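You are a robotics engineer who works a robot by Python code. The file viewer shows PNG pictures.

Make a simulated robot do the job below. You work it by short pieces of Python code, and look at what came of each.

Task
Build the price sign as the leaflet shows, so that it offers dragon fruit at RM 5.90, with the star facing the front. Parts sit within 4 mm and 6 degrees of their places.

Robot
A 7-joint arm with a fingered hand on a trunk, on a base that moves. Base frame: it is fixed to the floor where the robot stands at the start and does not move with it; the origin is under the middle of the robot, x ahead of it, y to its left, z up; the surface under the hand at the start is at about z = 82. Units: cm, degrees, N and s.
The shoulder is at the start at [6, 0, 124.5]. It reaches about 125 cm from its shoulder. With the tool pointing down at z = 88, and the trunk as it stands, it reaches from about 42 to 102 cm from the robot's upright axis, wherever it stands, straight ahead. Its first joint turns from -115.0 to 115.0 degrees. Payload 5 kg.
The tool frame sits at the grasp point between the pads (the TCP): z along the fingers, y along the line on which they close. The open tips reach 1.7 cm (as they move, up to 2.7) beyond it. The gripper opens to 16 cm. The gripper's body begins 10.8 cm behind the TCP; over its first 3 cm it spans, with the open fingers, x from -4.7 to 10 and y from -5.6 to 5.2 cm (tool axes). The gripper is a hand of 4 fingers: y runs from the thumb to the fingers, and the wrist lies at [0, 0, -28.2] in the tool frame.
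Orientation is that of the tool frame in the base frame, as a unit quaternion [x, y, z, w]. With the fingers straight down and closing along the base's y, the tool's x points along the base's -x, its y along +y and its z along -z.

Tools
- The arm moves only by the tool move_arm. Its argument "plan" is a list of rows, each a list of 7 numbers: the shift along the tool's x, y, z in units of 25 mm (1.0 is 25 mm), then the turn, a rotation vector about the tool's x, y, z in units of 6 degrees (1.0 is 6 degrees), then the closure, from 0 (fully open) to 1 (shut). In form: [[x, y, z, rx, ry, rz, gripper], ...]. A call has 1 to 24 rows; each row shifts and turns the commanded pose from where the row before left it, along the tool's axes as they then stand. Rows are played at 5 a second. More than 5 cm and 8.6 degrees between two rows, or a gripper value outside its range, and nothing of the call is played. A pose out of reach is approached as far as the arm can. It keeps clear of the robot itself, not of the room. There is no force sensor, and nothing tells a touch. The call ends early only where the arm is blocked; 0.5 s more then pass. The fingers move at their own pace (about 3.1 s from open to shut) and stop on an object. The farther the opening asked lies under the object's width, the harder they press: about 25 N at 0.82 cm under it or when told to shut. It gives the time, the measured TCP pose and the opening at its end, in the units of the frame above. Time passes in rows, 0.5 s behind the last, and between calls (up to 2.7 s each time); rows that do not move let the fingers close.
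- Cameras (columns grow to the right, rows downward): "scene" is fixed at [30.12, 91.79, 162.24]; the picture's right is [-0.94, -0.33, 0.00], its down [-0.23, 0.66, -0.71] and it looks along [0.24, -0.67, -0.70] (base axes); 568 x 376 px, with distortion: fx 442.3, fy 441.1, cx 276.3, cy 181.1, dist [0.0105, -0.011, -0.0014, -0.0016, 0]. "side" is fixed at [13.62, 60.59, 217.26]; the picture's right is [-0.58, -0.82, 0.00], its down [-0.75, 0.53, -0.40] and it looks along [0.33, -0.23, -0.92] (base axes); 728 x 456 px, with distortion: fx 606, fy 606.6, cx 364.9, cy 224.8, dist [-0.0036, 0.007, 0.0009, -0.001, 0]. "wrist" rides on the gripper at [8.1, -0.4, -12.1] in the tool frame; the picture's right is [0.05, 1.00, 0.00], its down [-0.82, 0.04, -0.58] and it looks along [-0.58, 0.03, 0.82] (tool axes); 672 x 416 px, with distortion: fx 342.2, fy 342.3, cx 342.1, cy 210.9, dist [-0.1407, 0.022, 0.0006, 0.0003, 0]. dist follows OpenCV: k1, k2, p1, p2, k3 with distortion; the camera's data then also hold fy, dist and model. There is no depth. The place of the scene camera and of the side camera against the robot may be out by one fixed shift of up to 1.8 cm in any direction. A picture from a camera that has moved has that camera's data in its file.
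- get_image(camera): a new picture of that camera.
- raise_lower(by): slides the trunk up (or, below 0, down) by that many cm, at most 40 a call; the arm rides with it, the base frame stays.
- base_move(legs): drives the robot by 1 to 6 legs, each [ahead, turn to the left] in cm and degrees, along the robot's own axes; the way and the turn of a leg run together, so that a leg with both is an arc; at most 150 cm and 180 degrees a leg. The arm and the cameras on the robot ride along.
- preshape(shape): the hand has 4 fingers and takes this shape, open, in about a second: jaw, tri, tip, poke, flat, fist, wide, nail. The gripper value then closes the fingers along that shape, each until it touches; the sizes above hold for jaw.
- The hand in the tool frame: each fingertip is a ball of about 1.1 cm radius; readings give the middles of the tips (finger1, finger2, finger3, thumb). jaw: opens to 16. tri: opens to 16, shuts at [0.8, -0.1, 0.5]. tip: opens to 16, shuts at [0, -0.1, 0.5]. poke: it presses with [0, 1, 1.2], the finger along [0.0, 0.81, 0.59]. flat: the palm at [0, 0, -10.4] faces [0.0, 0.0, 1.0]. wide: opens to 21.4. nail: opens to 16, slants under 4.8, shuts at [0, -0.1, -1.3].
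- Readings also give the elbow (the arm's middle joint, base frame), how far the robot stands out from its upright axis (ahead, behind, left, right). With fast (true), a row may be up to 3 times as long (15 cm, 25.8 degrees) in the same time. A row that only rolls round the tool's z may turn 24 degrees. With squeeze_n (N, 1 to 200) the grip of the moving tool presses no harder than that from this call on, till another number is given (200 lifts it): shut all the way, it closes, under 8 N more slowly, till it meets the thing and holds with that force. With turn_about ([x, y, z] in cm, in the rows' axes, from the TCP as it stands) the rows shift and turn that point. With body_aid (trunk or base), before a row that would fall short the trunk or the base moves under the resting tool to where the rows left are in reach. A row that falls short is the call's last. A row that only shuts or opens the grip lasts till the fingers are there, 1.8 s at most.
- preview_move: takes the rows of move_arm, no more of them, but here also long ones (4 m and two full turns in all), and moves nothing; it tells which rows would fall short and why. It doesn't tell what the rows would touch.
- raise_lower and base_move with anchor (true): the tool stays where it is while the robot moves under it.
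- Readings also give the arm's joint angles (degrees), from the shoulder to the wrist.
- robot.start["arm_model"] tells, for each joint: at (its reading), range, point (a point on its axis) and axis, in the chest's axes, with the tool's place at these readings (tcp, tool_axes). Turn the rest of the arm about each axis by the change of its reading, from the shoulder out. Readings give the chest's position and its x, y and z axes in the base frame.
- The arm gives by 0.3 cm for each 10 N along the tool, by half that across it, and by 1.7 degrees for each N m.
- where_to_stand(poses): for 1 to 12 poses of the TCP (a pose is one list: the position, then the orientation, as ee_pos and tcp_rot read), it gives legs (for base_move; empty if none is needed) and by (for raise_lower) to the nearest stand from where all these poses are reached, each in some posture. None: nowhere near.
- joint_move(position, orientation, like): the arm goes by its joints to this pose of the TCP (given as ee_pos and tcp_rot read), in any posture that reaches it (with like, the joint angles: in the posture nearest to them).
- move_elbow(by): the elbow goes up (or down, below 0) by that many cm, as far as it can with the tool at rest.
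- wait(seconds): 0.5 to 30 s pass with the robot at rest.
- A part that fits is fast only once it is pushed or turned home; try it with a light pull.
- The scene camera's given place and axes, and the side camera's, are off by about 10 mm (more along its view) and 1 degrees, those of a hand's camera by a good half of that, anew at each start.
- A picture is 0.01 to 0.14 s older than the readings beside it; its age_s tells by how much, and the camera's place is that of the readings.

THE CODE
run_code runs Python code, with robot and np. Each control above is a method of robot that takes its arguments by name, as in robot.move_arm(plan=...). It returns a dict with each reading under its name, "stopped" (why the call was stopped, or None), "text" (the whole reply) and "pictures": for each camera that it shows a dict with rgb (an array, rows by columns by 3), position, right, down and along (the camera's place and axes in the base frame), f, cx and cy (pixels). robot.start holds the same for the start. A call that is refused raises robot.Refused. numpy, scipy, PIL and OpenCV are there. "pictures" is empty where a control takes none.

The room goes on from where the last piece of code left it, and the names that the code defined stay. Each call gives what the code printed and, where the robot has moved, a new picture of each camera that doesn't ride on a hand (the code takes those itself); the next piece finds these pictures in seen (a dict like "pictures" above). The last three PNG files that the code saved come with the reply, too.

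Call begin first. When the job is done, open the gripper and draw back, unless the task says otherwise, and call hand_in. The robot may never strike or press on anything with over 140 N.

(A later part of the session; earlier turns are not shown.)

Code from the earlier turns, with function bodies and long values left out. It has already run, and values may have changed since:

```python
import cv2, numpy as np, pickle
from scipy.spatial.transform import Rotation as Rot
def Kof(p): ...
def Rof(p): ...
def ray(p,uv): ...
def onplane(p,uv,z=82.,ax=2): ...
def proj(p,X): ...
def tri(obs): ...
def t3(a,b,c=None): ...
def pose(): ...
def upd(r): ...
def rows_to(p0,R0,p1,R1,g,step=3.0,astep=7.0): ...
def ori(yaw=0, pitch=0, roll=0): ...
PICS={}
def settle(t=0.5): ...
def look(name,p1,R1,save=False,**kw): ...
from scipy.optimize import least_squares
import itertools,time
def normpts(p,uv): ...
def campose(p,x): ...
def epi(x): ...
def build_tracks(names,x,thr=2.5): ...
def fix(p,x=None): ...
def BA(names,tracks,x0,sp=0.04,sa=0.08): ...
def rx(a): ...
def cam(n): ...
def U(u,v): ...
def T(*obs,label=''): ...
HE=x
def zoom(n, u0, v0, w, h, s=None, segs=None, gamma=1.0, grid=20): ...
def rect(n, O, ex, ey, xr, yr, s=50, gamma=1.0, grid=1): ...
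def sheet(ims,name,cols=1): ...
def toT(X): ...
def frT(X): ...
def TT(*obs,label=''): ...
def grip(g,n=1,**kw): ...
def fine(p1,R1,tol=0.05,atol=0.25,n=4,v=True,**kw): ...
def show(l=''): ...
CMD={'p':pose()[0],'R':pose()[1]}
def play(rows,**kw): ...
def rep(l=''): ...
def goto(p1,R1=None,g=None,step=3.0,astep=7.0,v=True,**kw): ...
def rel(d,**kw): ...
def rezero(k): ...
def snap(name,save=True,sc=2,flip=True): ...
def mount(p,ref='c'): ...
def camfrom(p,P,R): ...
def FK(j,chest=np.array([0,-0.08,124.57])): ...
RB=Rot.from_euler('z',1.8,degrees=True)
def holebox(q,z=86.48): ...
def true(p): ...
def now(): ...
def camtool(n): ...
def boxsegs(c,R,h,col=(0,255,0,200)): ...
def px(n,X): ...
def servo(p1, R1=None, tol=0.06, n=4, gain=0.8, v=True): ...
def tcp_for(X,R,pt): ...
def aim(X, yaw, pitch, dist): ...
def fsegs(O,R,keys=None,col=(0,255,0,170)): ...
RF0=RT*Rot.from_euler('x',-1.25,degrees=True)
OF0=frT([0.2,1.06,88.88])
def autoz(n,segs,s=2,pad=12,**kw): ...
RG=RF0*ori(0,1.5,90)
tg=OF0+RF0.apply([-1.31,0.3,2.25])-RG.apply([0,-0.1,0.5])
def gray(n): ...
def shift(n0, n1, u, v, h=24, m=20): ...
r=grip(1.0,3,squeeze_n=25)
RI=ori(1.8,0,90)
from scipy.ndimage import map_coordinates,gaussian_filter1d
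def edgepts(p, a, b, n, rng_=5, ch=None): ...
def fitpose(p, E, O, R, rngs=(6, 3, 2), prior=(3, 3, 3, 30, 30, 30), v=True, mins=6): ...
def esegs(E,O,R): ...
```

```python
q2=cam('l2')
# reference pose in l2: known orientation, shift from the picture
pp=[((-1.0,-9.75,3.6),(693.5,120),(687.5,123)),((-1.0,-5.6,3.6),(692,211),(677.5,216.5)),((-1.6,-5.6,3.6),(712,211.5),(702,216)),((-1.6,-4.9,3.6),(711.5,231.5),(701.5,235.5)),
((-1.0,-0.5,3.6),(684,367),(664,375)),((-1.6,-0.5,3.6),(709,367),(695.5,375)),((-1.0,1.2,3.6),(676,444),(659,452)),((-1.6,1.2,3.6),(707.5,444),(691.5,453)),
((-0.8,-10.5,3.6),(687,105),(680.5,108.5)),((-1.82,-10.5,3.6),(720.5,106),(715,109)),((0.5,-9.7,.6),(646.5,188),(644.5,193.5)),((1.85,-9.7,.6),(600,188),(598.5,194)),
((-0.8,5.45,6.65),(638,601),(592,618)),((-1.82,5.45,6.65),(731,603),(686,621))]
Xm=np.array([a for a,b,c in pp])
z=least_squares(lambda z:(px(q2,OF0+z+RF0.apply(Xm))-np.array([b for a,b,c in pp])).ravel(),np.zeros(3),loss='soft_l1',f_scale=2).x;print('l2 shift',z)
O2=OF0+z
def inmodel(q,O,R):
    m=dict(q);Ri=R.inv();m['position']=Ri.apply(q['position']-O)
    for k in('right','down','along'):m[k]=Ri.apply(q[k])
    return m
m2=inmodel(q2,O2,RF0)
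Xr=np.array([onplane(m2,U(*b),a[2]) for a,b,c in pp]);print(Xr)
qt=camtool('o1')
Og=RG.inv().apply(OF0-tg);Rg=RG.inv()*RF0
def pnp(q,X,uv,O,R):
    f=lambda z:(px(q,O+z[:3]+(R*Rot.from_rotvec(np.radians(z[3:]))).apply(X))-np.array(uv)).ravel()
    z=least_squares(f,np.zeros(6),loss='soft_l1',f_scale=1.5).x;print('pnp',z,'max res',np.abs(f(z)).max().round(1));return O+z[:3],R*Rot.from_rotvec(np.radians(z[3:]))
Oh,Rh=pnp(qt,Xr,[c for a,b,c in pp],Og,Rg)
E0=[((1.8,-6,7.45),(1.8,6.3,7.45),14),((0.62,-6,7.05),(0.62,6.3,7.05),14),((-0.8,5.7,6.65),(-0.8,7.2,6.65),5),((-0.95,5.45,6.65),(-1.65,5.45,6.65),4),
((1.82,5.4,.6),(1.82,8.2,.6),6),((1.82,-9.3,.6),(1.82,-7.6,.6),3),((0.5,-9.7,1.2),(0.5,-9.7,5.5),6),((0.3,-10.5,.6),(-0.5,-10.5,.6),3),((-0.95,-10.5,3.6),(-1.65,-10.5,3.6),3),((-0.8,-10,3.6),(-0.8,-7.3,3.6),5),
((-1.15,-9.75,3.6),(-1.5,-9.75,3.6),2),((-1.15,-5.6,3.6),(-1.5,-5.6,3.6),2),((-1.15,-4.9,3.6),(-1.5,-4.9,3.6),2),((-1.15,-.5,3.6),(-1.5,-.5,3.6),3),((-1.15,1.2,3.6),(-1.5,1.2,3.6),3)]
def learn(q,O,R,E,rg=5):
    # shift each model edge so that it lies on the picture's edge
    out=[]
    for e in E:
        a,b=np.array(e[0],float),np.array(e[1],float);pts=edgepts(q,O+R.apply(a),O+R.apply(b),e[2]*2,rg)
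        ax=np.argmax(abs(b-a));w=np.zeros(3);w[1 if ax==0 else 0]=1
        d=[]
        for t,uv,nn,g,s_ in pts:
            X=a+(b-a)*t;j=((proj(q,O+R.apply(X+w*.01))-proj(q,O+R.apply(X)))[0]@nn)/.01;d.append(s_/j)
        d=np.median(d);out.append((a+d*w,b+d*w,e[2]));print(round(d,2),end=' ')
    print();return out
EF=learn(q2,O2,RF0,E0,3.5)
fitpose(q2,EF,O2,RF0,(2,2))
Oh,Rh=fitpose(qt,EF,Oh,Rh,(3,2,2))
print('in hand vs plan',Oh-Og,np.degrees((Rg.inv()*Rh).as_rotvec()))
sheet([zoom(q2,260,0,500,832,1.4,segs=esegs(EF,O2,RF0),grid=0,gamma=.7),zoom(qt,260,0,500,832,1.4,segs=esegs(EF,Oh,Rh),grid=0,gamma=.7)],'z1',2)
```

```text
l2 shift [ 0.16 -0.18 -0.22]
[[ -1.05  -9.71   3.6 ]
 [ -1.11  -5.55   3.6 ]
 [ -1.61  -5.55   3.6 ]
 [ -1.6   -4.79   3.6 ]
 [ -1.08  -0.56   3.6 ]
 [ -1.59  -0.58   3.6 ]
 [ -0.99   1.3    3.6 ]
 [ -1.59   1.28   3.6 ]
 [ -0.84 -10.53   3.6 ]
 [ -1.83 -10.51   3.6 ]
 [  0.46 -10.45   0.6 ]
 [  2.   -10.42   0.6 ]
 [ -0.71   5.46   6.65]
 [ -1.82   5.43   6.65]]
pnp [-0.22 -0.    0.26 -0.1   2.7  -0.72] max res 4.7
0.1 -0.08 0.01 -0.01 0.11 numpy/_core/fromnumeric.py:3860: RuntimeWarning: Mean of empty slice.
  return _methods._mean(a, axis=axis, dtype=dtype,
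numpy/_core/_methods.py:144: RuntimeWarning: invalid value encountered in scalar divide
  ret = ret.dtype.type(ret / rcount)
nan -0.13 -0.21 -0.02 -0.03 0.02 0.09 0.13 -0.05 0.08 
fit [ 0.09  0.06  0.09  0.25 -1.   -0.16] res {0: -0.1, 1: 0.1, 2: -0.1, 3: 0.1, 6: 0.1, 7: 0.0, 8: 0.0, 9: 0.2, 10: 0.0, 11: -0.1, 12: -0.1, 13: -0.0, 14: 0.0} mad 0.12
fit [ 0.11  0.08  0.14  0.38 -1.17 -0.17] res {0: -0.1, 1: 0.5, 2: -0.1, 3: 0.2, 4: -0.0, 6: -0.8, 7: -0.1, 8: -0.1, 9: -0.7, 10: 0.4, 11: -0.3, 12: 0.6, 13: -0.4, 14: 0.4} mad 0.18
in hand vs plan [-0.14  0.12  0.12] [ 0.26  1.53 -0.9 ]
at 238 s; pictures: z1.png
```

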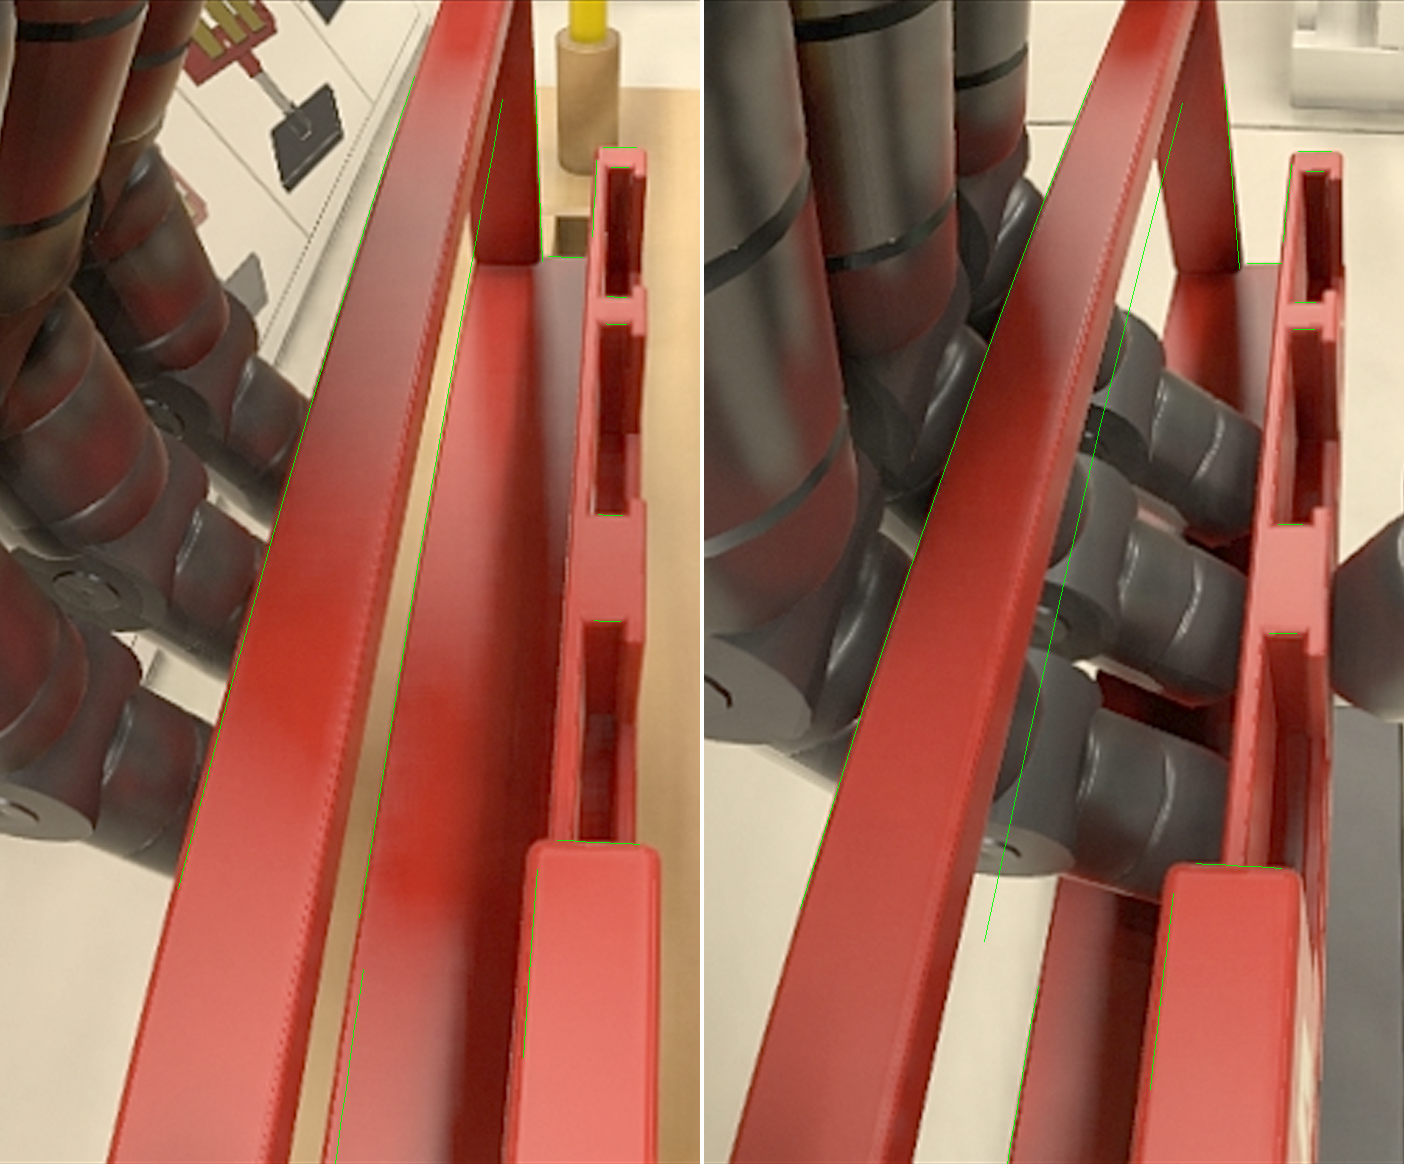

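```python
SG=list(itertools.product((0,1),repeat=3));EDG=[(a,b) for a,b in itertools.combinations(SG,2) if sum(x!=y for x,y in zip(a,b))==1]
def hits(o,D,B):
    lo=B[:,0][None]-o;hi=B[:,1][None]-o;inv=1/np.where(abs(D)<1e-12,1e-12,D)[:,None,:]
    t0=np.minimum(lo*inv,hi*inv).max(2);t1=np.maximum(lo*inv,hi*inv).min(2);return ((t1>t0)&(t1>0)).any(1)
def redness(rgb):
    f=rgb.astype(float);return f
def sil_obs(m,B,rb,rg,isobj,dens=2.0,skip=()):
    # m: camera in model coordinates. B: boxes (n,2,3). returns silhouette observations
    o=m['position'];img=m['rgb'].astype(float);out=[];s=np.arange(-rg-2.5,rg+2.51,0.25)
    for bi in range(len(B)):
        if bi in skip:continue
        r=min(rb,(B[bi,1]-B[bi,0]).min()/2.2);c=B[bi].mean(0)
        for a,b in EDG:
            sa,sb=np.array(a),np.array(b)
            A=np.where(sa,B[bi,1]-r,B[bi,0]+r);Bb=np.where(sb,B[bi,1]-r,B[bi,0]+r);L=np.linalg.norm(Bb-A)
            if L<0.25:continue
            n=max(2,int(L*dens));ts=(np.arange(n)+.5)/n;X=A+(Bb-A)*ts[:,None];V=X-o;dist=np.linalg.norm(V,axis=1)
            N=np.cross(V,Bb-A);N/=np.linalg.norm(N,axis=1)[:,None]+1e-12;N*=np.sign(N@(A-c)+1e-12)[:,None]
            ok=~hits(o,V+N*(r+0.07),B)&~hits(o,V+N*(r+dist[:,None]/342*3),B)&((V@m['along'])/dist>0.55)
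            if not ok.any():continue
            Xs=X+N*r;uv=proj(m,Xs);du=proj(m,Xs+N*.01)-uv;tt=proj(m,Xs+(Bb-A)/L*.01)-uv
            for k in np.where(ok)[0]:
                if not(7<uv[k,0]<664 and 7<uv[k,1]<408):continue
                t_=tt[k]/np.linalg.norm(tt[k]);nn=np.array([-t_[1],t_[0]]);nn*=np.sign(nn@du[k])
                q=uv[k]+s[:,None]*nn;pr=np.array([map_coordinates(img[...,j],[q[:,1],q[:,0]],order=1,mode='nearest') for j in range(3)]).T
                ob=isobj(pr);tr_=np.where(ob[:-1]&~ob[1:])[0];tr_=tr_[(tr_>=9)&(tr_<len(s)-10)]
                if len(tr_)!=1:continue
                i=tr_[0];ci,co_=pr[i-7:i-4].mean(0),pr[i+6:i+9].mean(0);w=np.array([.3,.59,.11]);dl=(co_-ci)
                if abs(dl@w)>25:al=((pr-ci)@w)/(dl@w)
                elif np.linalg.norm(dl)>30:al=(pr-ci)@dl/(dl@dl)
                else:continue
                j=np.where((al[i-6:i+7]<.5)&(al[i-5:i+8]>=.5))[0]
                if len(j)!=1:continue
                j=j[0]+i-6;sp=s[j]+.25*(.5-al[j])/(al[j+1]-al[j])
                out.append((bi,sa+(sb-sa)*ts[k],r,N[k],uv[k]+sp*nn,nn))
    if not out:return None
    return dict(bi=np.array([x[0] for x in out]),w=np.array([x[1] for x in out]),r=np.array([x[2] for x in out])[:,None],N=np.array([x[3] for x in out]),uv=np.array([x[4] for x in out]),nn=np.array([x[5] for x in out]))
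isred=lambda p:(p[:,0]>1.75*p[:,1])&(p[:,0]>50)
def silpts(ob,B): return (B[ob['bi'],0]+ob['r'])*(1-ob['w'])+(B[ob['bi'],1]-ob['r'])*ob['w']+ob['N']*ob['r']
def projf(p,X):
    c=(X-p['position'])@Rof(p).T;xn,yn=c[:,0]/c[:,2],c[:,1]/c[:,2];r2=xn**2+yn**2;k1,k2,p1,p2,_=p['dist'];k=1+k1*r2+k2*r2**2
    return np.c_[p['f']*(xn*k+2*p1*xn*yn+p2*(r2+2*xn**2))+p['cx'],p['fy']*(yn*k+p1*(r2+2*yn**2)+2*p2*xn*yn)+p['cy']]
def silres(m,ob,B): return ((projf(m,silpts(ob,B))-ob['uv'])*ob['nn']).sum(1)
PN=dict(xf=-1.82,xb=1.9,Y=10.5,tp=.6,xw=-.8,yrm=5.45,zrm=6.65,zp=3.6,bx0=.7,bx1=1.9,bz0=7.05,bz1=7.45,ux0=.5,ux1=1.9,uy0=9.9,uy1=10.4,uz=11.4,ly=8.95,lz=10.9,lx0=.87,lx1=1.53,px0=.55,px1=1.85,py=-11.8,pz0=10,pz1=11.4,sx=.04,sy=.015,sz=-3.09,shy=1.375,z0=0.,gx=1.2,gy=-11.1,gz=13.1)
def mk(v):
    g=type('o',(),dict(zip(PN,v)))
    return np.array([((g.xf,-g.Y,g.z0),(g.xb,g.Y,g.tp)),((g.xf,g.yrm,g.z0),(g.xw,g.Y,g.zrm)),((g.xw-.24,-g.Y,g.z0),(g.xw,g.Y,g.zp)),
    ((g.xf,-g.Y,g.z0),(g.xw,-9.72,g.zp)),((g.xf,-5.55,g.z0),(g.xw,-4.8,g.zp)),((g.xf,-.56,g.z0),(g.xw,1.28,g.zp)),
    ((g.bx0,-g.uy1,g.bz0),(g.bx1,g.uy1,g.bz1)),((g.ux0,g.uy0,g.z0),(g.ux1,g.uy1,g.uz)),((g.ux0,-g.uy1,g.z0),(g.ux1,-g.uy0,g.uz)),
    ((g.ux0,g.ly,g.bz1),(g.lx0,g.uy1,g.lz)),((g.lx1,g.ly,g.bz1),(g.ux1,g.uy1,g.lz)),((g.ux0,-g.uy1,g.bz1),(g.lx0,-g.ly,g.lz)),((g.lx1,-g.uy1,g.bz1),(g.ux1,-g.ly,g.lz)),
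    ((g.px0,g.py,g.pz0),(g.px1,-g.uy0,g.pz1)),((g.sx-g.shy+.4,g.sy-g.shy,g.sz),(g.sx+g.shy-.4,g.sy+g.shy,g.z0+.2)),
    ((g.xf,-g.Y,g.z0),(g.xw,g.Y,1.0)),((g.xf,4.9,0),(g.xf+.2,6,g.zp)),((g.xf,-.9,0),(g.xf+.2,1.62,g.zp)),((g.xf,-5.9,0),(g.xf+.2,-4.45,g.zp)),((g.xf,-10.4,0),(g.xf+.2,-9.4,g.zp)),((g.gx-.3,g.gy-.3,11),(g.gx+.3,g.gy+.3,g.gz))])
SKIP=(15,16,17,18,19,20)
V0=np.array(list(PN.values()));Vm=V0.copy();views=['b1','b2','c2','c7','d1','d2','d3','k1','k2','k3','l1','l2']
DV=np.zeros((len(views),6));GZ=np.zeros(6)
def vcam(i,dv,gz):
    return inmodel(fix(PICS[views[i]],HE+dv),OF0+RF0.apply(gz[:3]),RF0*Rot.from_rotvec(np.radians(gz[3:])))
for i,n in enumerate(views): DV[i]=PICS[n].get('dv',np.zeros(6))
DV[-1,:3]=Rof(q2)@np.array([-0.12,0,0])
for it,rg in enumerate((6,4,2.5,2)):
    B=mk(Vm);OB=[sil_obs(vcam(i,DV[i],GZ),B,0.1,rg,isred,skip=SKIP) for i in range(len(views))]
    nv=len(V0)
    def f(z):
        B=mk(z[:nv]);dv=z[nv+6:].reshape(-1,6);gz=z[nv:nv+6]
        r=np.concatenate([silres(vcam(i,dv[i],gz),OB[i],B) for i in range(len(views))])/0.6
        r=r/(1+r**2)**.25
        return np.r_[r,(z[:nv]-V0)/0.3,gz/np.array([.02,.02,.02,1,1,1]),(dv/np.array([.06]*3+[.08]*3)).ravel()]
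    z=least_squares(f,np.r_[Vm,GZ,DV.ravel()],max_nfev=12).x;Vm=z[:nv];GZ=z[nv:nv+6];DV=z[nv+6:].reshape(-1,6)
print({k:round(float(v),2) for k,v in zip(PN,Vm)});print(GZ);print(DV)
B=mk(Vm);print([(n,len(OB[i]['bi']),round(np.median(abs(silres(vcam(i,DV[i],GZ),OB[i],B))),2)) for i,n in enumerate(views)])
def bsegs(B,keys=None): return [s for i,b in enumerate(B) if (keys is None and i not in SKIP) or (keys and i in keys) for s in boxsegs(b.mean(0),Rot.identity(),(b[1]-b[0])/2,(0,255,0,150))]
sheet([zoom(vcam(11,DV[11],GZ),260,0,500,832,1.4,segs=bsegs(B),grid=0,gamma=.7),zoom(vcam(10,DV[10],GZ),460,0,300,832,1.4,segs=bsegs(B),grid=0,gamma=.7)],'z1',2)
```

```text
{'xf': -1.85, 'xb': 2.06, 'Y': 10.49, 'tp': 0.7, 'xw': -0.72, 'yrm': 5.41, 'zrm': 6.69, 'zp': 3.5, 'bx0': 0.66, 'bx1': 1.77, 'bz0': 6.95, 'bz1': 7.52, 'ux0': 0.45, 'ux1': 1.96, 'uy0': 9.92, 'uy1': 10.47, 'uz': 11.5, 'ly': 9.04, 'lz': 10.94, 'lx0': 0.62, 'lx1': 1.47, 'px0': 0.59, 'px1': 1.8, 'py': -11.8, 'pz0': 9.96, 'pz1': 11.55, 'sx': -0.02, 'sy': -0.01, 'sz': -3.05, 'shy': 1.39, 'z0': -0.08, 'gx': 1.2, 'gy': -11.1, 'gz': 13.1}
[-0.   -0.    0.    0.16  0.26 -0.16]
[[ 0.03  0.05 -0.02 -0.05  0.07  0.03]
 [-0.05 -0.03 -0.02  0.04 -0.06  0.04]
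 [ 0.01 -0.05 -0.02 -0.02  0.02  0.1 ]
 [ 0.05  0.02  0.03  0.    0.07 -0.04]
 [-0.03 -0.1   0.04 -0.02 -0.05  0.05]
 [-0.06  0.07 -0.05  0.01 -0.02 -0.02]
 [-0.03  0.04 -0.02 -0.06  0.07  0.08]
 [ 0.    0.02  0.06  0.    0.01  0.01]
 [-0.01  0.   -0.06 -0.05 -0.01 -0.02]
 [-0.01  0.03  0.06 -0.   -0.02  0.02]
 [ 0.08  0.01  0.01 -0.    0.08 -0.04]
 [-0.14 -0.06  0.06 -0.02  0.09  0.01]]
[('b1', 260, np.float64(0.09)), ('b2', 313, np.float64(0.14)), ('c2', 277, np.float64(0.15)), ('c7', 304, np.float64(0.11)), ('d1', 289, np.float64(0.14)), ('d2', 281, np.float64(0.22)), ('d3', 319, np.float64(0.22)), ('k1', 284, np.float64(0.09)), ('k2', 283, np.float64(0.09)), ('k3', 326, np.float64(0.11)), ('l1', 223, np.float64(0.22)), ('l2', 198, np.float64(0.16))]
at 238 s; pictures: z1.png
```

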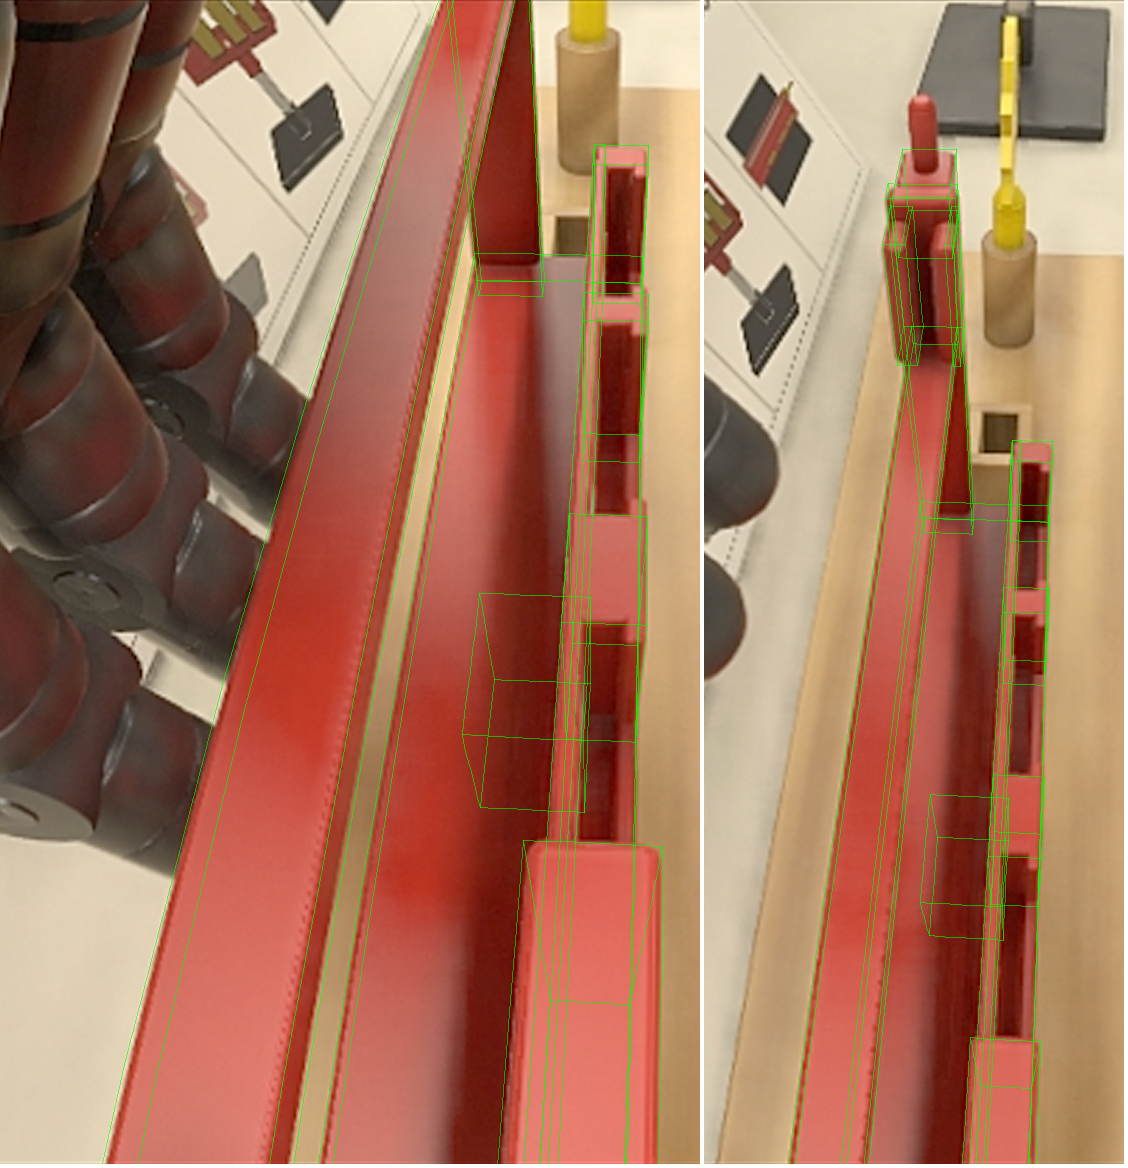

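```python
BF=mk(Vm);FP=dict(zip(PN,Vm));m2=vcam(11,DV[11],GZ);I3=Rot.identity()
EX=[((-0.95,5.45,6.65),(-1.65,5.45,6.65),4),((-1.15,-9.72,3.55),(-1.5,-9.72,3.55),2),((-1.15,-5.55,3.55),(-1.5,-5.55,3.55),2),((-1.15,-4.8,3.55),(-1.5,-4.8,3.55),2),((-1.15,-.56,3.55),(-1.5,-.56,3.55),3),((-1.15,1.28,3.55),(-1.5,1.28,3.55),3),((0.7,-10.2,.7),(1.7,-10.2,.7),3)]
EX=learn(m2,np.zeros(3),I3,EX,2.5)
def fitframe(q,O,R,E=(),rngs=(4,2.5,2),B=None,isobj=isred,skip=SKIP,rb=0.1,prior=(1,1,1,5,5,5),v=True):
    B=BF if B is None else B;O0,R0_=O.copy(),R;z=np.zeros(6)
    mz=lambda z:inmodel(q,O0+R0_.apply(z[:3]),R0_*Rot.from_rotvec(np.radians(z[3:])))
    for rg in rngs:
        m=mz(z);ob=sil_obs(m,B,rb,rg,isobj,skip=skip)
        eo=[(np.array(e[0])+(np.array(e[1])-np.array(e[0]))*t,uv,nn) for e in E for t,uv,nn,g,s_ in edgepts(m,np.array(e[0],float),np.array(e[1],float),e[2],min(rg,2.5)) if g>5]
        def res(z):
            m=mz(z);r=silres(m,ob,B)
            if eo:r=np.r_[r,((projf(m,np.array([e[0] for e in eo]))-np.array([e[1] for e in eo]))*np.array([e[2] for e in eo])).sum(1)]
            return r
        def f(z):
            r=res(z)/0.4;return np.r_[r/(1+r**2)**.35,z/np.array(prior)]
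        s=least_squares(f,z);z=s.x
    if v:print('fit',z,'n',len(ob['bi']),len(eo),'mad',np.median(abs(res(z))).round(2),'sd',np.sqrt(np.diag(np.linalg.inv(s.jac.T@s.jac))))
    return O0+R0_.apply(z[:3]),R0_*Rot.from_rotvec(np.radians(z[3:]))
Xr=np.array([onplane(m2,U(*b),{3.6:3.55,.6:.7,6.65:6.65}[a[2]]) for a,b,c in pp])
Oh,Rh=pnp(qt,Xr,[c for a,b,c in pp],Og,Rg)
SLV=np.array([FP['sx'],FP['sy'],FP['sz']]);print('sleeve by pnp',Oh+Rh.apply(SLV))
fitframe(m2,np.zeros(3),I3,EX)
Oh,Rh=fitframe(qt,Oh,Rh,EX);print('sleeve',Oh+Rh.apply(SLV),np.degrees((Rg.inv()*Rh).as_rotvec()))
O5,R5=fitframe(camtool('n5'),Oh,Rh,EX);print('sleeve n5',O5+R5.apply(SLV))
sheet([zoom(inmodel(qt,Oh,Rh),260,0,500,832,1.4,segs=bsegs(BF),grid=0,gamma=.7)],'z1',2)
```

```text
-0.01 0.19 0.17 0.14 0.04 -0.01 0.18 
pnp [-0.05 -0.03 -0.04  0.04  2.93 -0.89] max res 5.0
sleeve by pnp [-0.35  0.87  5.79]
fit [-0.   -0.   -0.   -0.01  0.03 -0.  ] n 199 17 mad 0.15 sd [0.   0.01 0.01 0.04 0.03 0.02]
fit [-0.02  0.02  0.06  0.46  0.15  0.14] n 212 18 mad 0.29 sd [0.   0.01 0.01 0.06 0.05 0.02]
sleeve [-0.31  0.85  5.73] [ 0.5   3.07 -0.76]
fit [-0.01  0.01  0.02 -0.13 -0.09 -0.3 ] n 217 19 mad 0.26 sd [0.   0.01 0.01 0.05 0.06 0.02]
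sleeve n5 [-0.3   0.85  5.71]
at 238 s; pictures: z1.png
```

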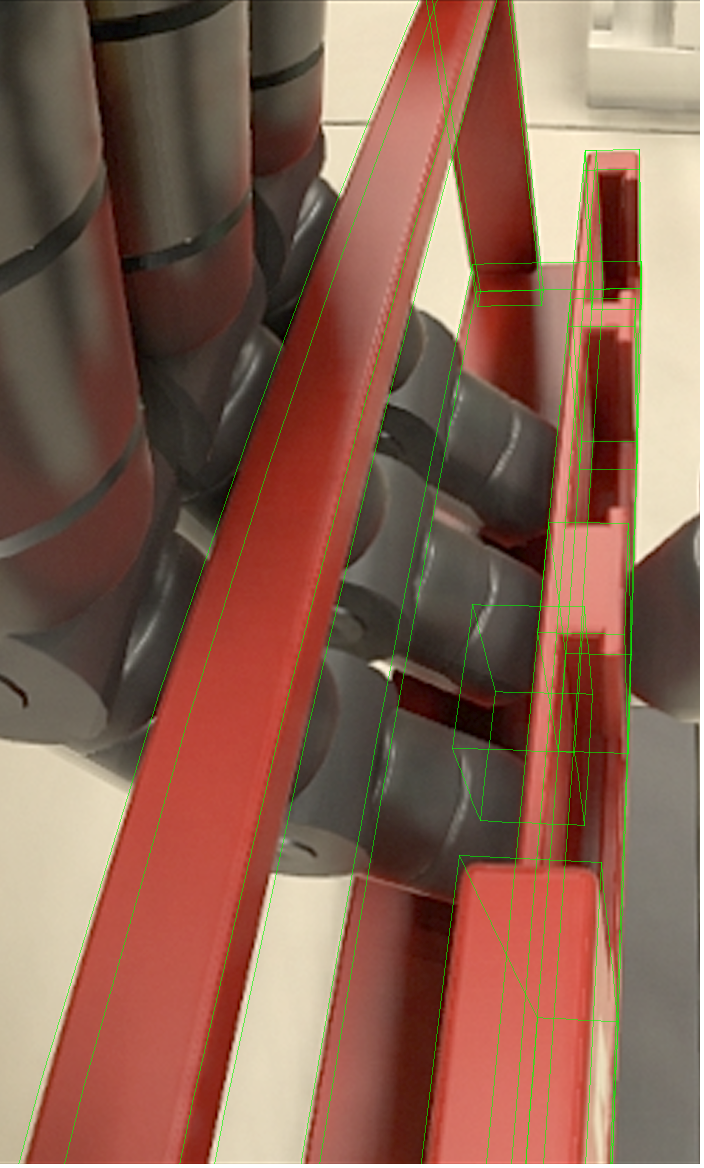

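```python
SLt=Oh+Rh.apply(SLV);RI=RB*Rh.inv();print(np.degrees((RI*ori(1.8,0,90).inv()).as_rotvec()))
PT=np.array([69.98,0.07,95.17])
def topbox(q,c,z,s=60):
    im=np.array(rect(q,[c[0],c[1],z],RB.apply([1,0,0]),RB.apply([0,1,0]),(-1.5,1.5),(-2,2),s,grid=0)).astype(float).mean(2)
    mk_=im>(np.median(im[100:140,80:100])+np.percentile(im,30))/2+15
    n,lab=cv2.connectedComponents(mk_.astype('u1'));ys,xs=np.where(lab==lab[120,90]);(cx,cy),(w,h),a=cv2.minAreaRect(np.c_[xs,ys].astype('f4'))
    return np.r_[(np.array([c[0],c[1],z])+RB.apply([(cx+.5)/s-1.5,2-(cy+.5)/s,0]))[:2],w/s,h/s,a]
ims=[];ms=[]
for i,d in enumerate([(3.5,-1,1.5),(3.2,-2,1.2),(3.8,-1.5,1.8),(3.3,-2.5,1.4),(3.0,-1.2,1.3)]):
    goto(tcp_for(PT+d,RI,SLt),RI,step=1,v=False);settle();n='p%d'%i;snap(n,i==4)
    ms.append(topbox(cam(n),PT,95.17));print(ms[-1]);ims.append(rect(n,PT,RB.apply([1,0,0]),RB.apply([0,1,0]),(-1.5,1.5),(-2,2),70,grid=.5))
print(topbox(cam('j3'),PT,95.17));ims.append(rect('j3',PT,RB.apply([1,0,0]),RB.apply([0,1,0]),(-1.5,1.5),(-2,2),70,grid=.5))
sheet(ims,'z1',6)
```

```text
[-0.35 -4.59  0.77]
[70.09  0.12  1.92  1.03 90.  ]
[69.95  0.09  1.02  1.92  0.  ]
[69.97  0.12  1.92  1.07 90.  ]
[69.99  0.06  0.93  1.9   0.  ]
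[69.78  0.19  1.9   0.72 90.  ]
[69.96  0.05  1.95  1.07 90.  ]
at 244 s; pictures: scene, side, p4.png, z1.png
```

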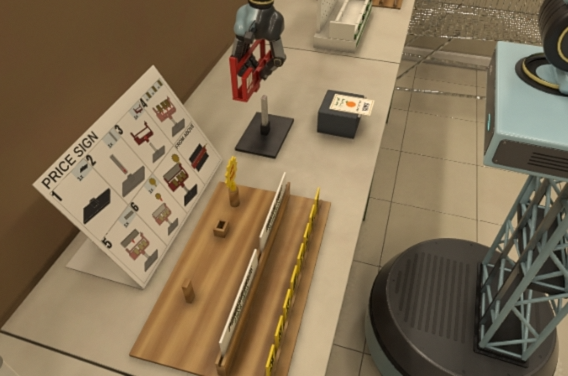

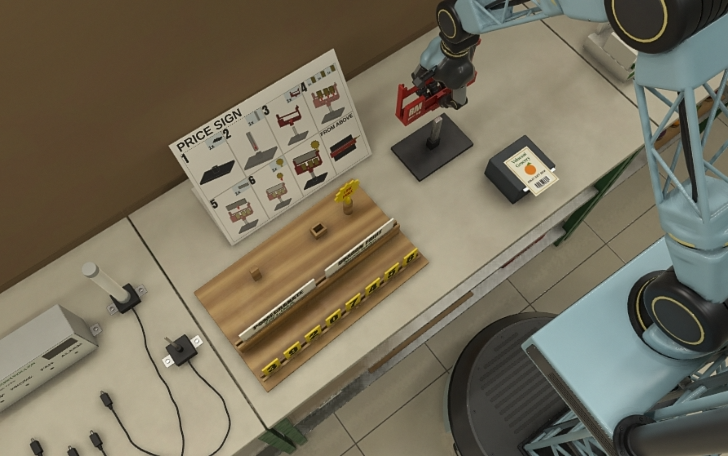

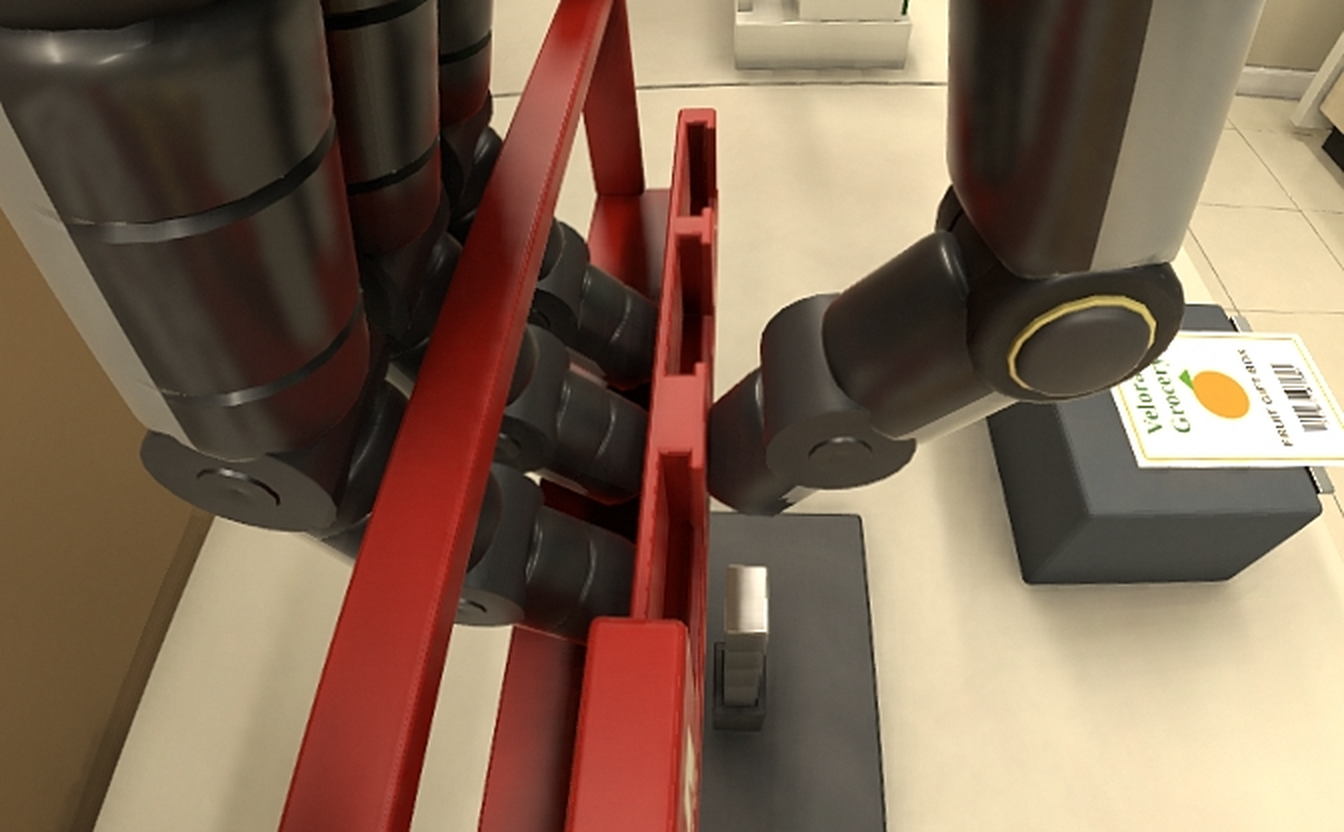

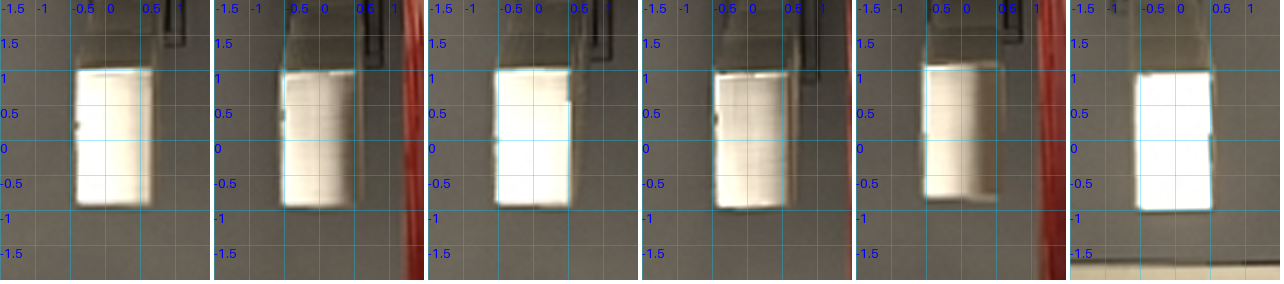

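```python
BC=np.array([70.02,0.12,83.3])
def baseedges(q):
    out=[]
    for a,b,w in (((-5.9,-6.5,0),(-5.9,-1,0),0),((-5.4,-8.8,0),(-3.6,-8.8,0),1)):
        a,b=BC+RB.apply(a),BC+RB.apply(b);d=[]
        for t,uv,nn,g,s_ in edgepts(q,a,b,8,7):
            d.append(RB.inv().apply(onplane(q,uv,83.3)-BC)[w])
        out.append(np.median(d))
    return np.array(out)
def posttop(q):
    out=[]
    for a,b,w in (((-.55,-.7,0),(-.55,.7,0),0),((-.4,-.95,0),(0,-.95,0),1),((-.4,.95,0),(0,.95,0),1)):
        a,b=PT+RB.apply(a),PT+RB.apply(b)
        out.append(np.median([RB.inv().apply(onplane(q,uv,95.17)-BC)[w] for t,uv,nn,g,s_ in edgepts(q,a,b,6,4)]))
    return np.array([out[0]+.55,(out[1]+out[2])/2])
D=[]
for i in range(5):
    q=cam('p%d'%i);e=baseedges(q);t=posttop(q);D.append(t-e);print(e,t,t-e)
D=np.mean(D,0)
def sleeve_err(n,refit=True):
    global Oh,Rh
    q=cam(n);P_,R_=true(PICS[n])
    if refit:Oh,Rh=fitframe(camtool(n),Oh,Rh,EX,rngs=(3,2),v=False)
    s=Oh+Rh.apply(SLV);W=P_+R_.apply(s);t=baseedges(q)+D;e=RB.inv().apply(W-BC)[:2]-t
    print(n,'sleeve-post xy',e,'z',round(W[2],2),'lag',round(P_[2]-CMD['p'][2],2),'inhand',s,'tilt',np.degrees((RB.inv()*R_*Rh).as_rotvec()));return e,W[2]
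PT=np.array([70.0,0.10,95.17])
goto(tcp_for(PT+[0,0,1.3],RI,SLt),RI,step=1,v=False)
goto(tcp_for(PT+[0,0,.55],RI,SLt),RI,step=.3,v=False);snap('q0',False);e,zz=sleeve_err('q0')
for i in range(4):
    if np.abs(e).max()<0.05:break
    rel(RB.apply([*(-0.7*e),0]),v=False);snap('q1',False);e,zz=sleeve_err('q1')
```

```text
[-5.81 -8.81] [ 0.11 -0.01] [5.92 8.8 ]
[-5.94 -8.79] [-0.03 -0.03] [5.91 8.75]
[-5.94 -8.81] [-0.03 -0.  ] [5.91 8.81]
[-5.85 -8.85] [ 0.05 -0.05] [5.91 8.8 ]
[-5.93 -8.68] [-0.03  0.07] [5.91 8.75]
q0 sleeve-post xy [-0.14  0.04] z 95.62 lag -0.09 inhand [-0.31  0.85  5.73] tilt [ 0.12 -0.12 -0.05]
q1 sleeve-post xy [-0.11  0.14] z 95.48 lag -0.24 inhand [-0.31  0.85  5.73] tilt [-0.05 -0.07 -0.05]
q1 sleeve-post xy [0.13 0.05] z 95.58 lag -0.14 inhand [-0.31  0.84  5.73] tilt [ 0.03 -0.06  0.02]
q1 sleeve-post xy [ 0.03 -0.1 ] z 95.68 lag -0.03 inhand [-0.31  0.84  5.74] tilt [ 0.06 -0.08 -0.01]
q1 sleeve-post xy [-0.11 -0.2 ] z 95.61 lag -0.12 inhand [-0.29  0.84  5.71] tilt [-0.03 -0.2  -0.06]
at 249 s; pictures: scene, side
```

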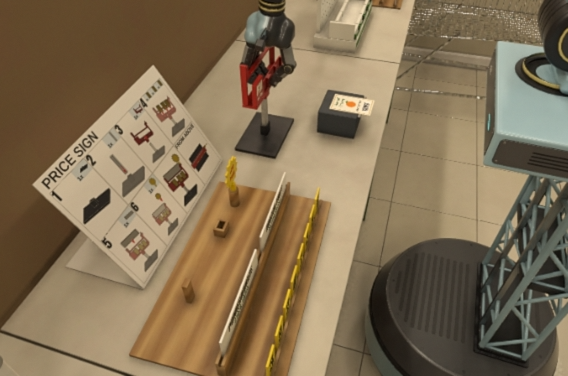

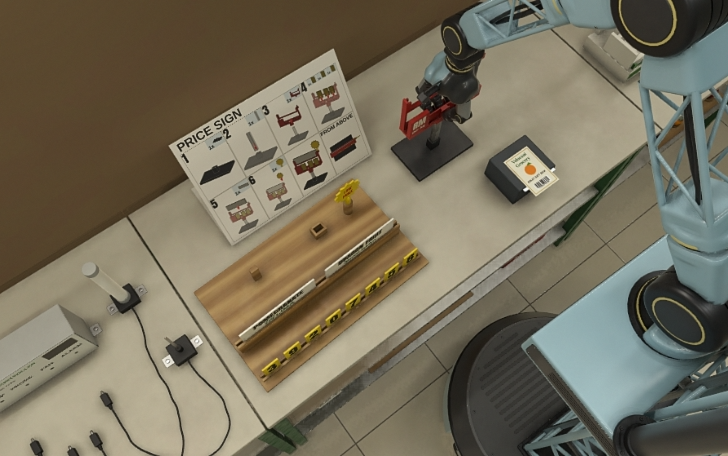

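```python
HIST=[]
def step_(d,n='q2'):
    rel(d,step=.2,v=False);snap(n,False);e,zz=sleeve_err(n);HIST.append(RB.apply([*e,0])[:2]-CMD['p'][:2]);return e,zz
e,zz=step_([0.06,0.14,-0.1])
for i in range(5):
    if np.abs(e).max()<0.05:break
    c=-np.mean(HIST,0);e,zz=step_([*(c-CMD['p'][:2]),0])
c=-np.mean(HIST,0);print(c,CMD['p'])
e,zz=step_([*(0.5*(c-CMD['p'][:2])),-0.3]);e,zz=step_([0,0,-0.25]);e,zz=step_([0,0,-0.2])
```

```text
q2 sleeve-post xy [ 0.03 -0.12] z 95.43 lag -0.21 inhand [-0.3   0.84  5.72] tilt [-0.04 -0.18 -0.07]
q2 sleeve-post xy [0.03 0.15] z 95.54 lag -0.09 inhand [-0.3   0.84  5.72] tilt [ 0.07 -0.13 -0.14]
q2 sleeve-post xy [-0.04  0.19] z 95.58 lag -0.06 inhand [-0.29  0.84  5.71] tilt [ 0.07 -0.16 -0.04]
q2 sleeve-post xy [-0.03 -0.08] z 95.41 lag -0.23 inhand [-0.29  0.84  5.71] tilt [ 0.12 -0.29 -0.03]
q2 sleeve-post xy [-0.03 -0.05] z 95.4 lag -0.23 inhand [-0.3   0.84  5.72] tilt [ 0.07 -0.27 -0.05]
[68.78  0.46] [ 68.77   0.45 101.26]
q2 sleeve-post xy [ 0.02 -0.1 ] z 95.19 lag -0.14 inhand [-0.29  0.84  5.71] tilt [ 0.09 -0.18 -0.09]
q2 sleeve-post xy [ 0.08 -0.17] z 95.01 lag -0.07 inhand [-0.3   0.84  5.71] tilt [ 0.05 -0.09 -0.07]
q2 sleeve-post xy [ 0.   -0.23] z 94.74 lag -0.15 inhand [-0.29  0.84  5.72] tilt [ 0.16 -0.19 -0.01]
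at 253 s; pictures: scene, side
```

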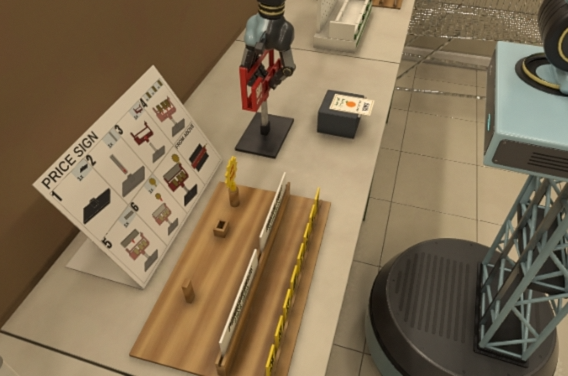

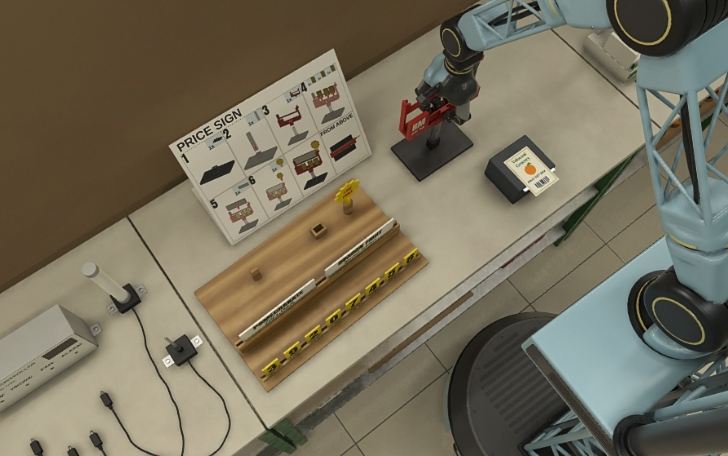

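```python
for d in ([0,0.05,-0.4],[0,0.03,-0.6],[0,0,-0.6],[0,0,-0.5],[0,0,-0.3],[0,0,-0.3],[0,0,-0.25]):
    e,zz=step_(d)
    if true(PICS['q2'])[0][2]-CMD['p'][2]>0.15:break
snap('q3');
```

```text
q2 sleeve-post xy [ 0.03 -0.39] z 94.43 lag -0.06 inhand [-0.29  0.84  5.71] tilt [-0.01 -0.07 -0.09]
q2 sleeve-post xy [ 0.05 -0.51] z 93.85 lag -0.03 inhand [-0.35  0.83  5.72] tilt [-0.72 -0.04 -0.35]
q2 sleeve-post xy [ 0.05 -0.5 ] z 93.22 lag -0.07 inhand [-0.37  0.83  5.71] tilt [-0.83  0.02 -0.4 ]
q2 sleeve-post xy [0.01 0.14] z 92.71 lag -0.08 inhand [-0.4   0.84  5.71] tilt [-1.04 -0.24 -0.53]
q2 sleeve-post xy [-0.06  0.11] z 92.3 lag -0.19 inhand [-0.38  0.85  5.71] tilt [-0.93 -0.34 -0.47]
q2 sleeve-post xy [-0.03  0.28] z 92.27 lag 0.07 inhand [-0.37  0.85  5.7 ] tilt [-0.8  -0.41 -0.53]
q2 sleeve-post xy [-0.01  0.29] z 92.26 lag 0.3 inhand [-0.37  0.85  5.69] tilt [-0.75 -0.46 -0.47]
at 259 s; pictures: scene, side, q3.png
```

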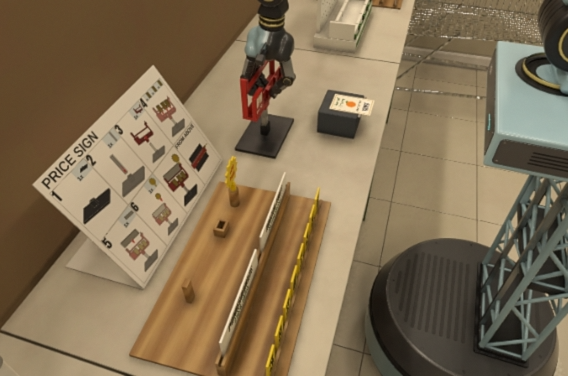

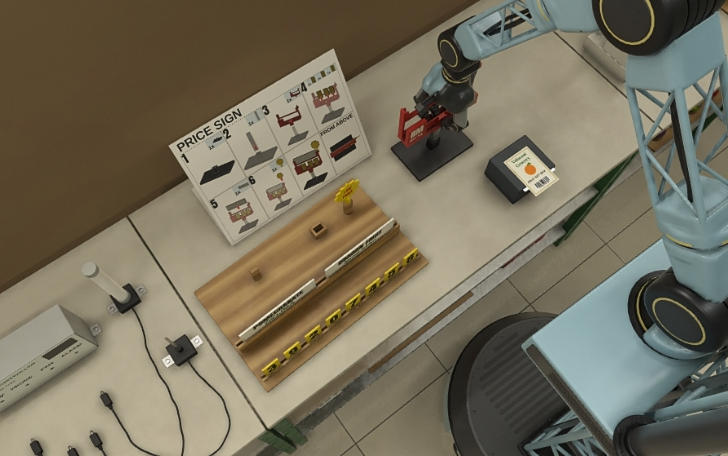

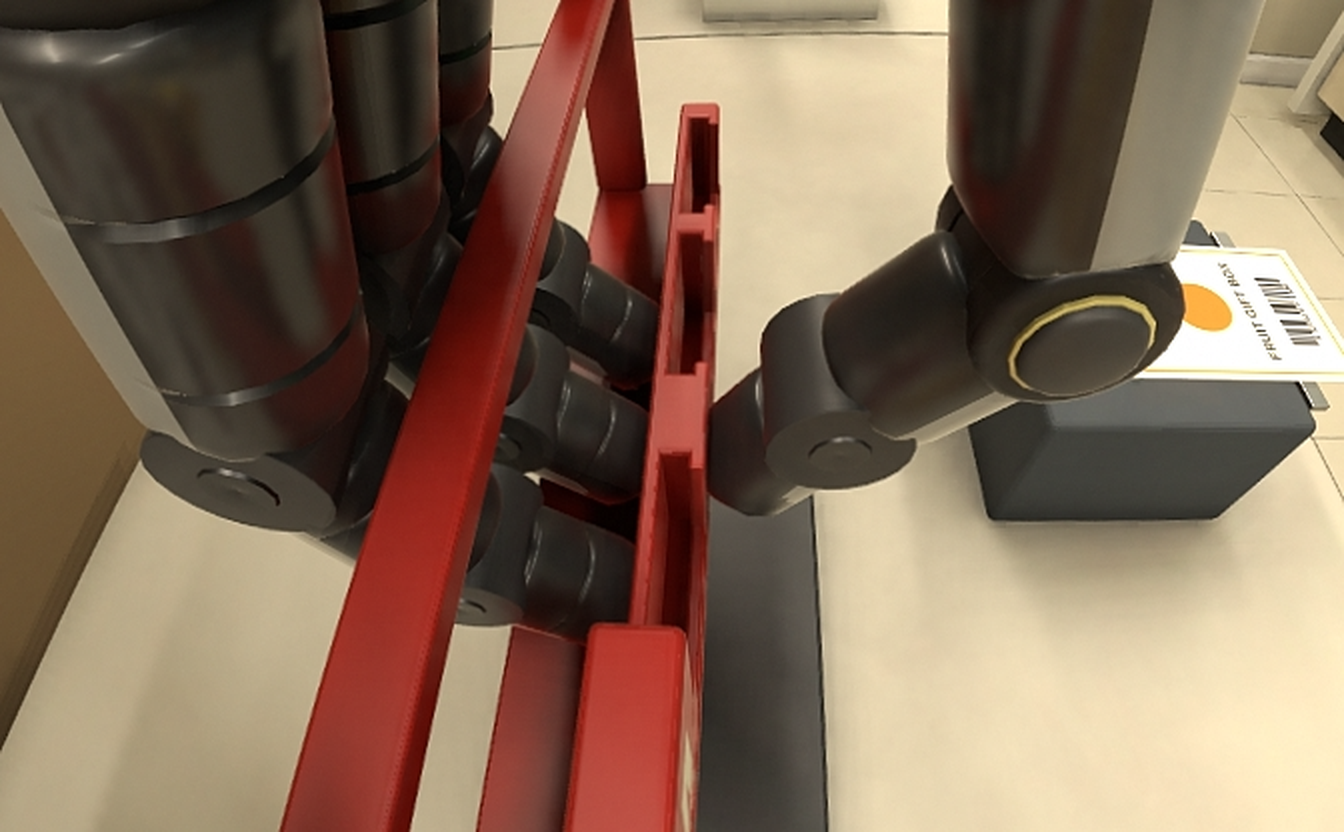

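```python
step_([0,0,-0.25]);step_([0,0,0.55])
r=grip(0.9,2);r=grip(0.8,1);r=grip(0.5,3);print(r['fingertips']);settle();snap('r0',False)
rel([0.2,0,3],step=1);rel([0,0,9],step=1.5);settle();snap('r1')
```

```text
q2 sleeve-post xy [-0.    0.34] z 92.27 lag 0.51 inhand [-0.37  0.85  5.64] tilt [-0.94 -0.5  -0.36]
q2 sleeve-post xy [-0.02  0.28] z 92.24 lag -0.06 inhand [-0.37  0.85  5.66] tilt [-0.8  -0.4  -0.47]
[[3.0, 4.98, 0.58], [0.02, 4.96, 0.68], [-3.01, 5.0, 0.61], [0.01, -5.29, 0.39]]
 cmd [ 68.98   0.54 100.86] dev [-0.06  0.08 -0.22  0.19 -0.2  -0.05] w 7.98 t 266.1
 cmd [ 68.98   0.54 109.86] dev [ 0.04 -0.09 -0.23  0.11 -0.28 -0.05] w 7.98 t 267.7
at 268 s; pictures: scene, side, r1.png
```

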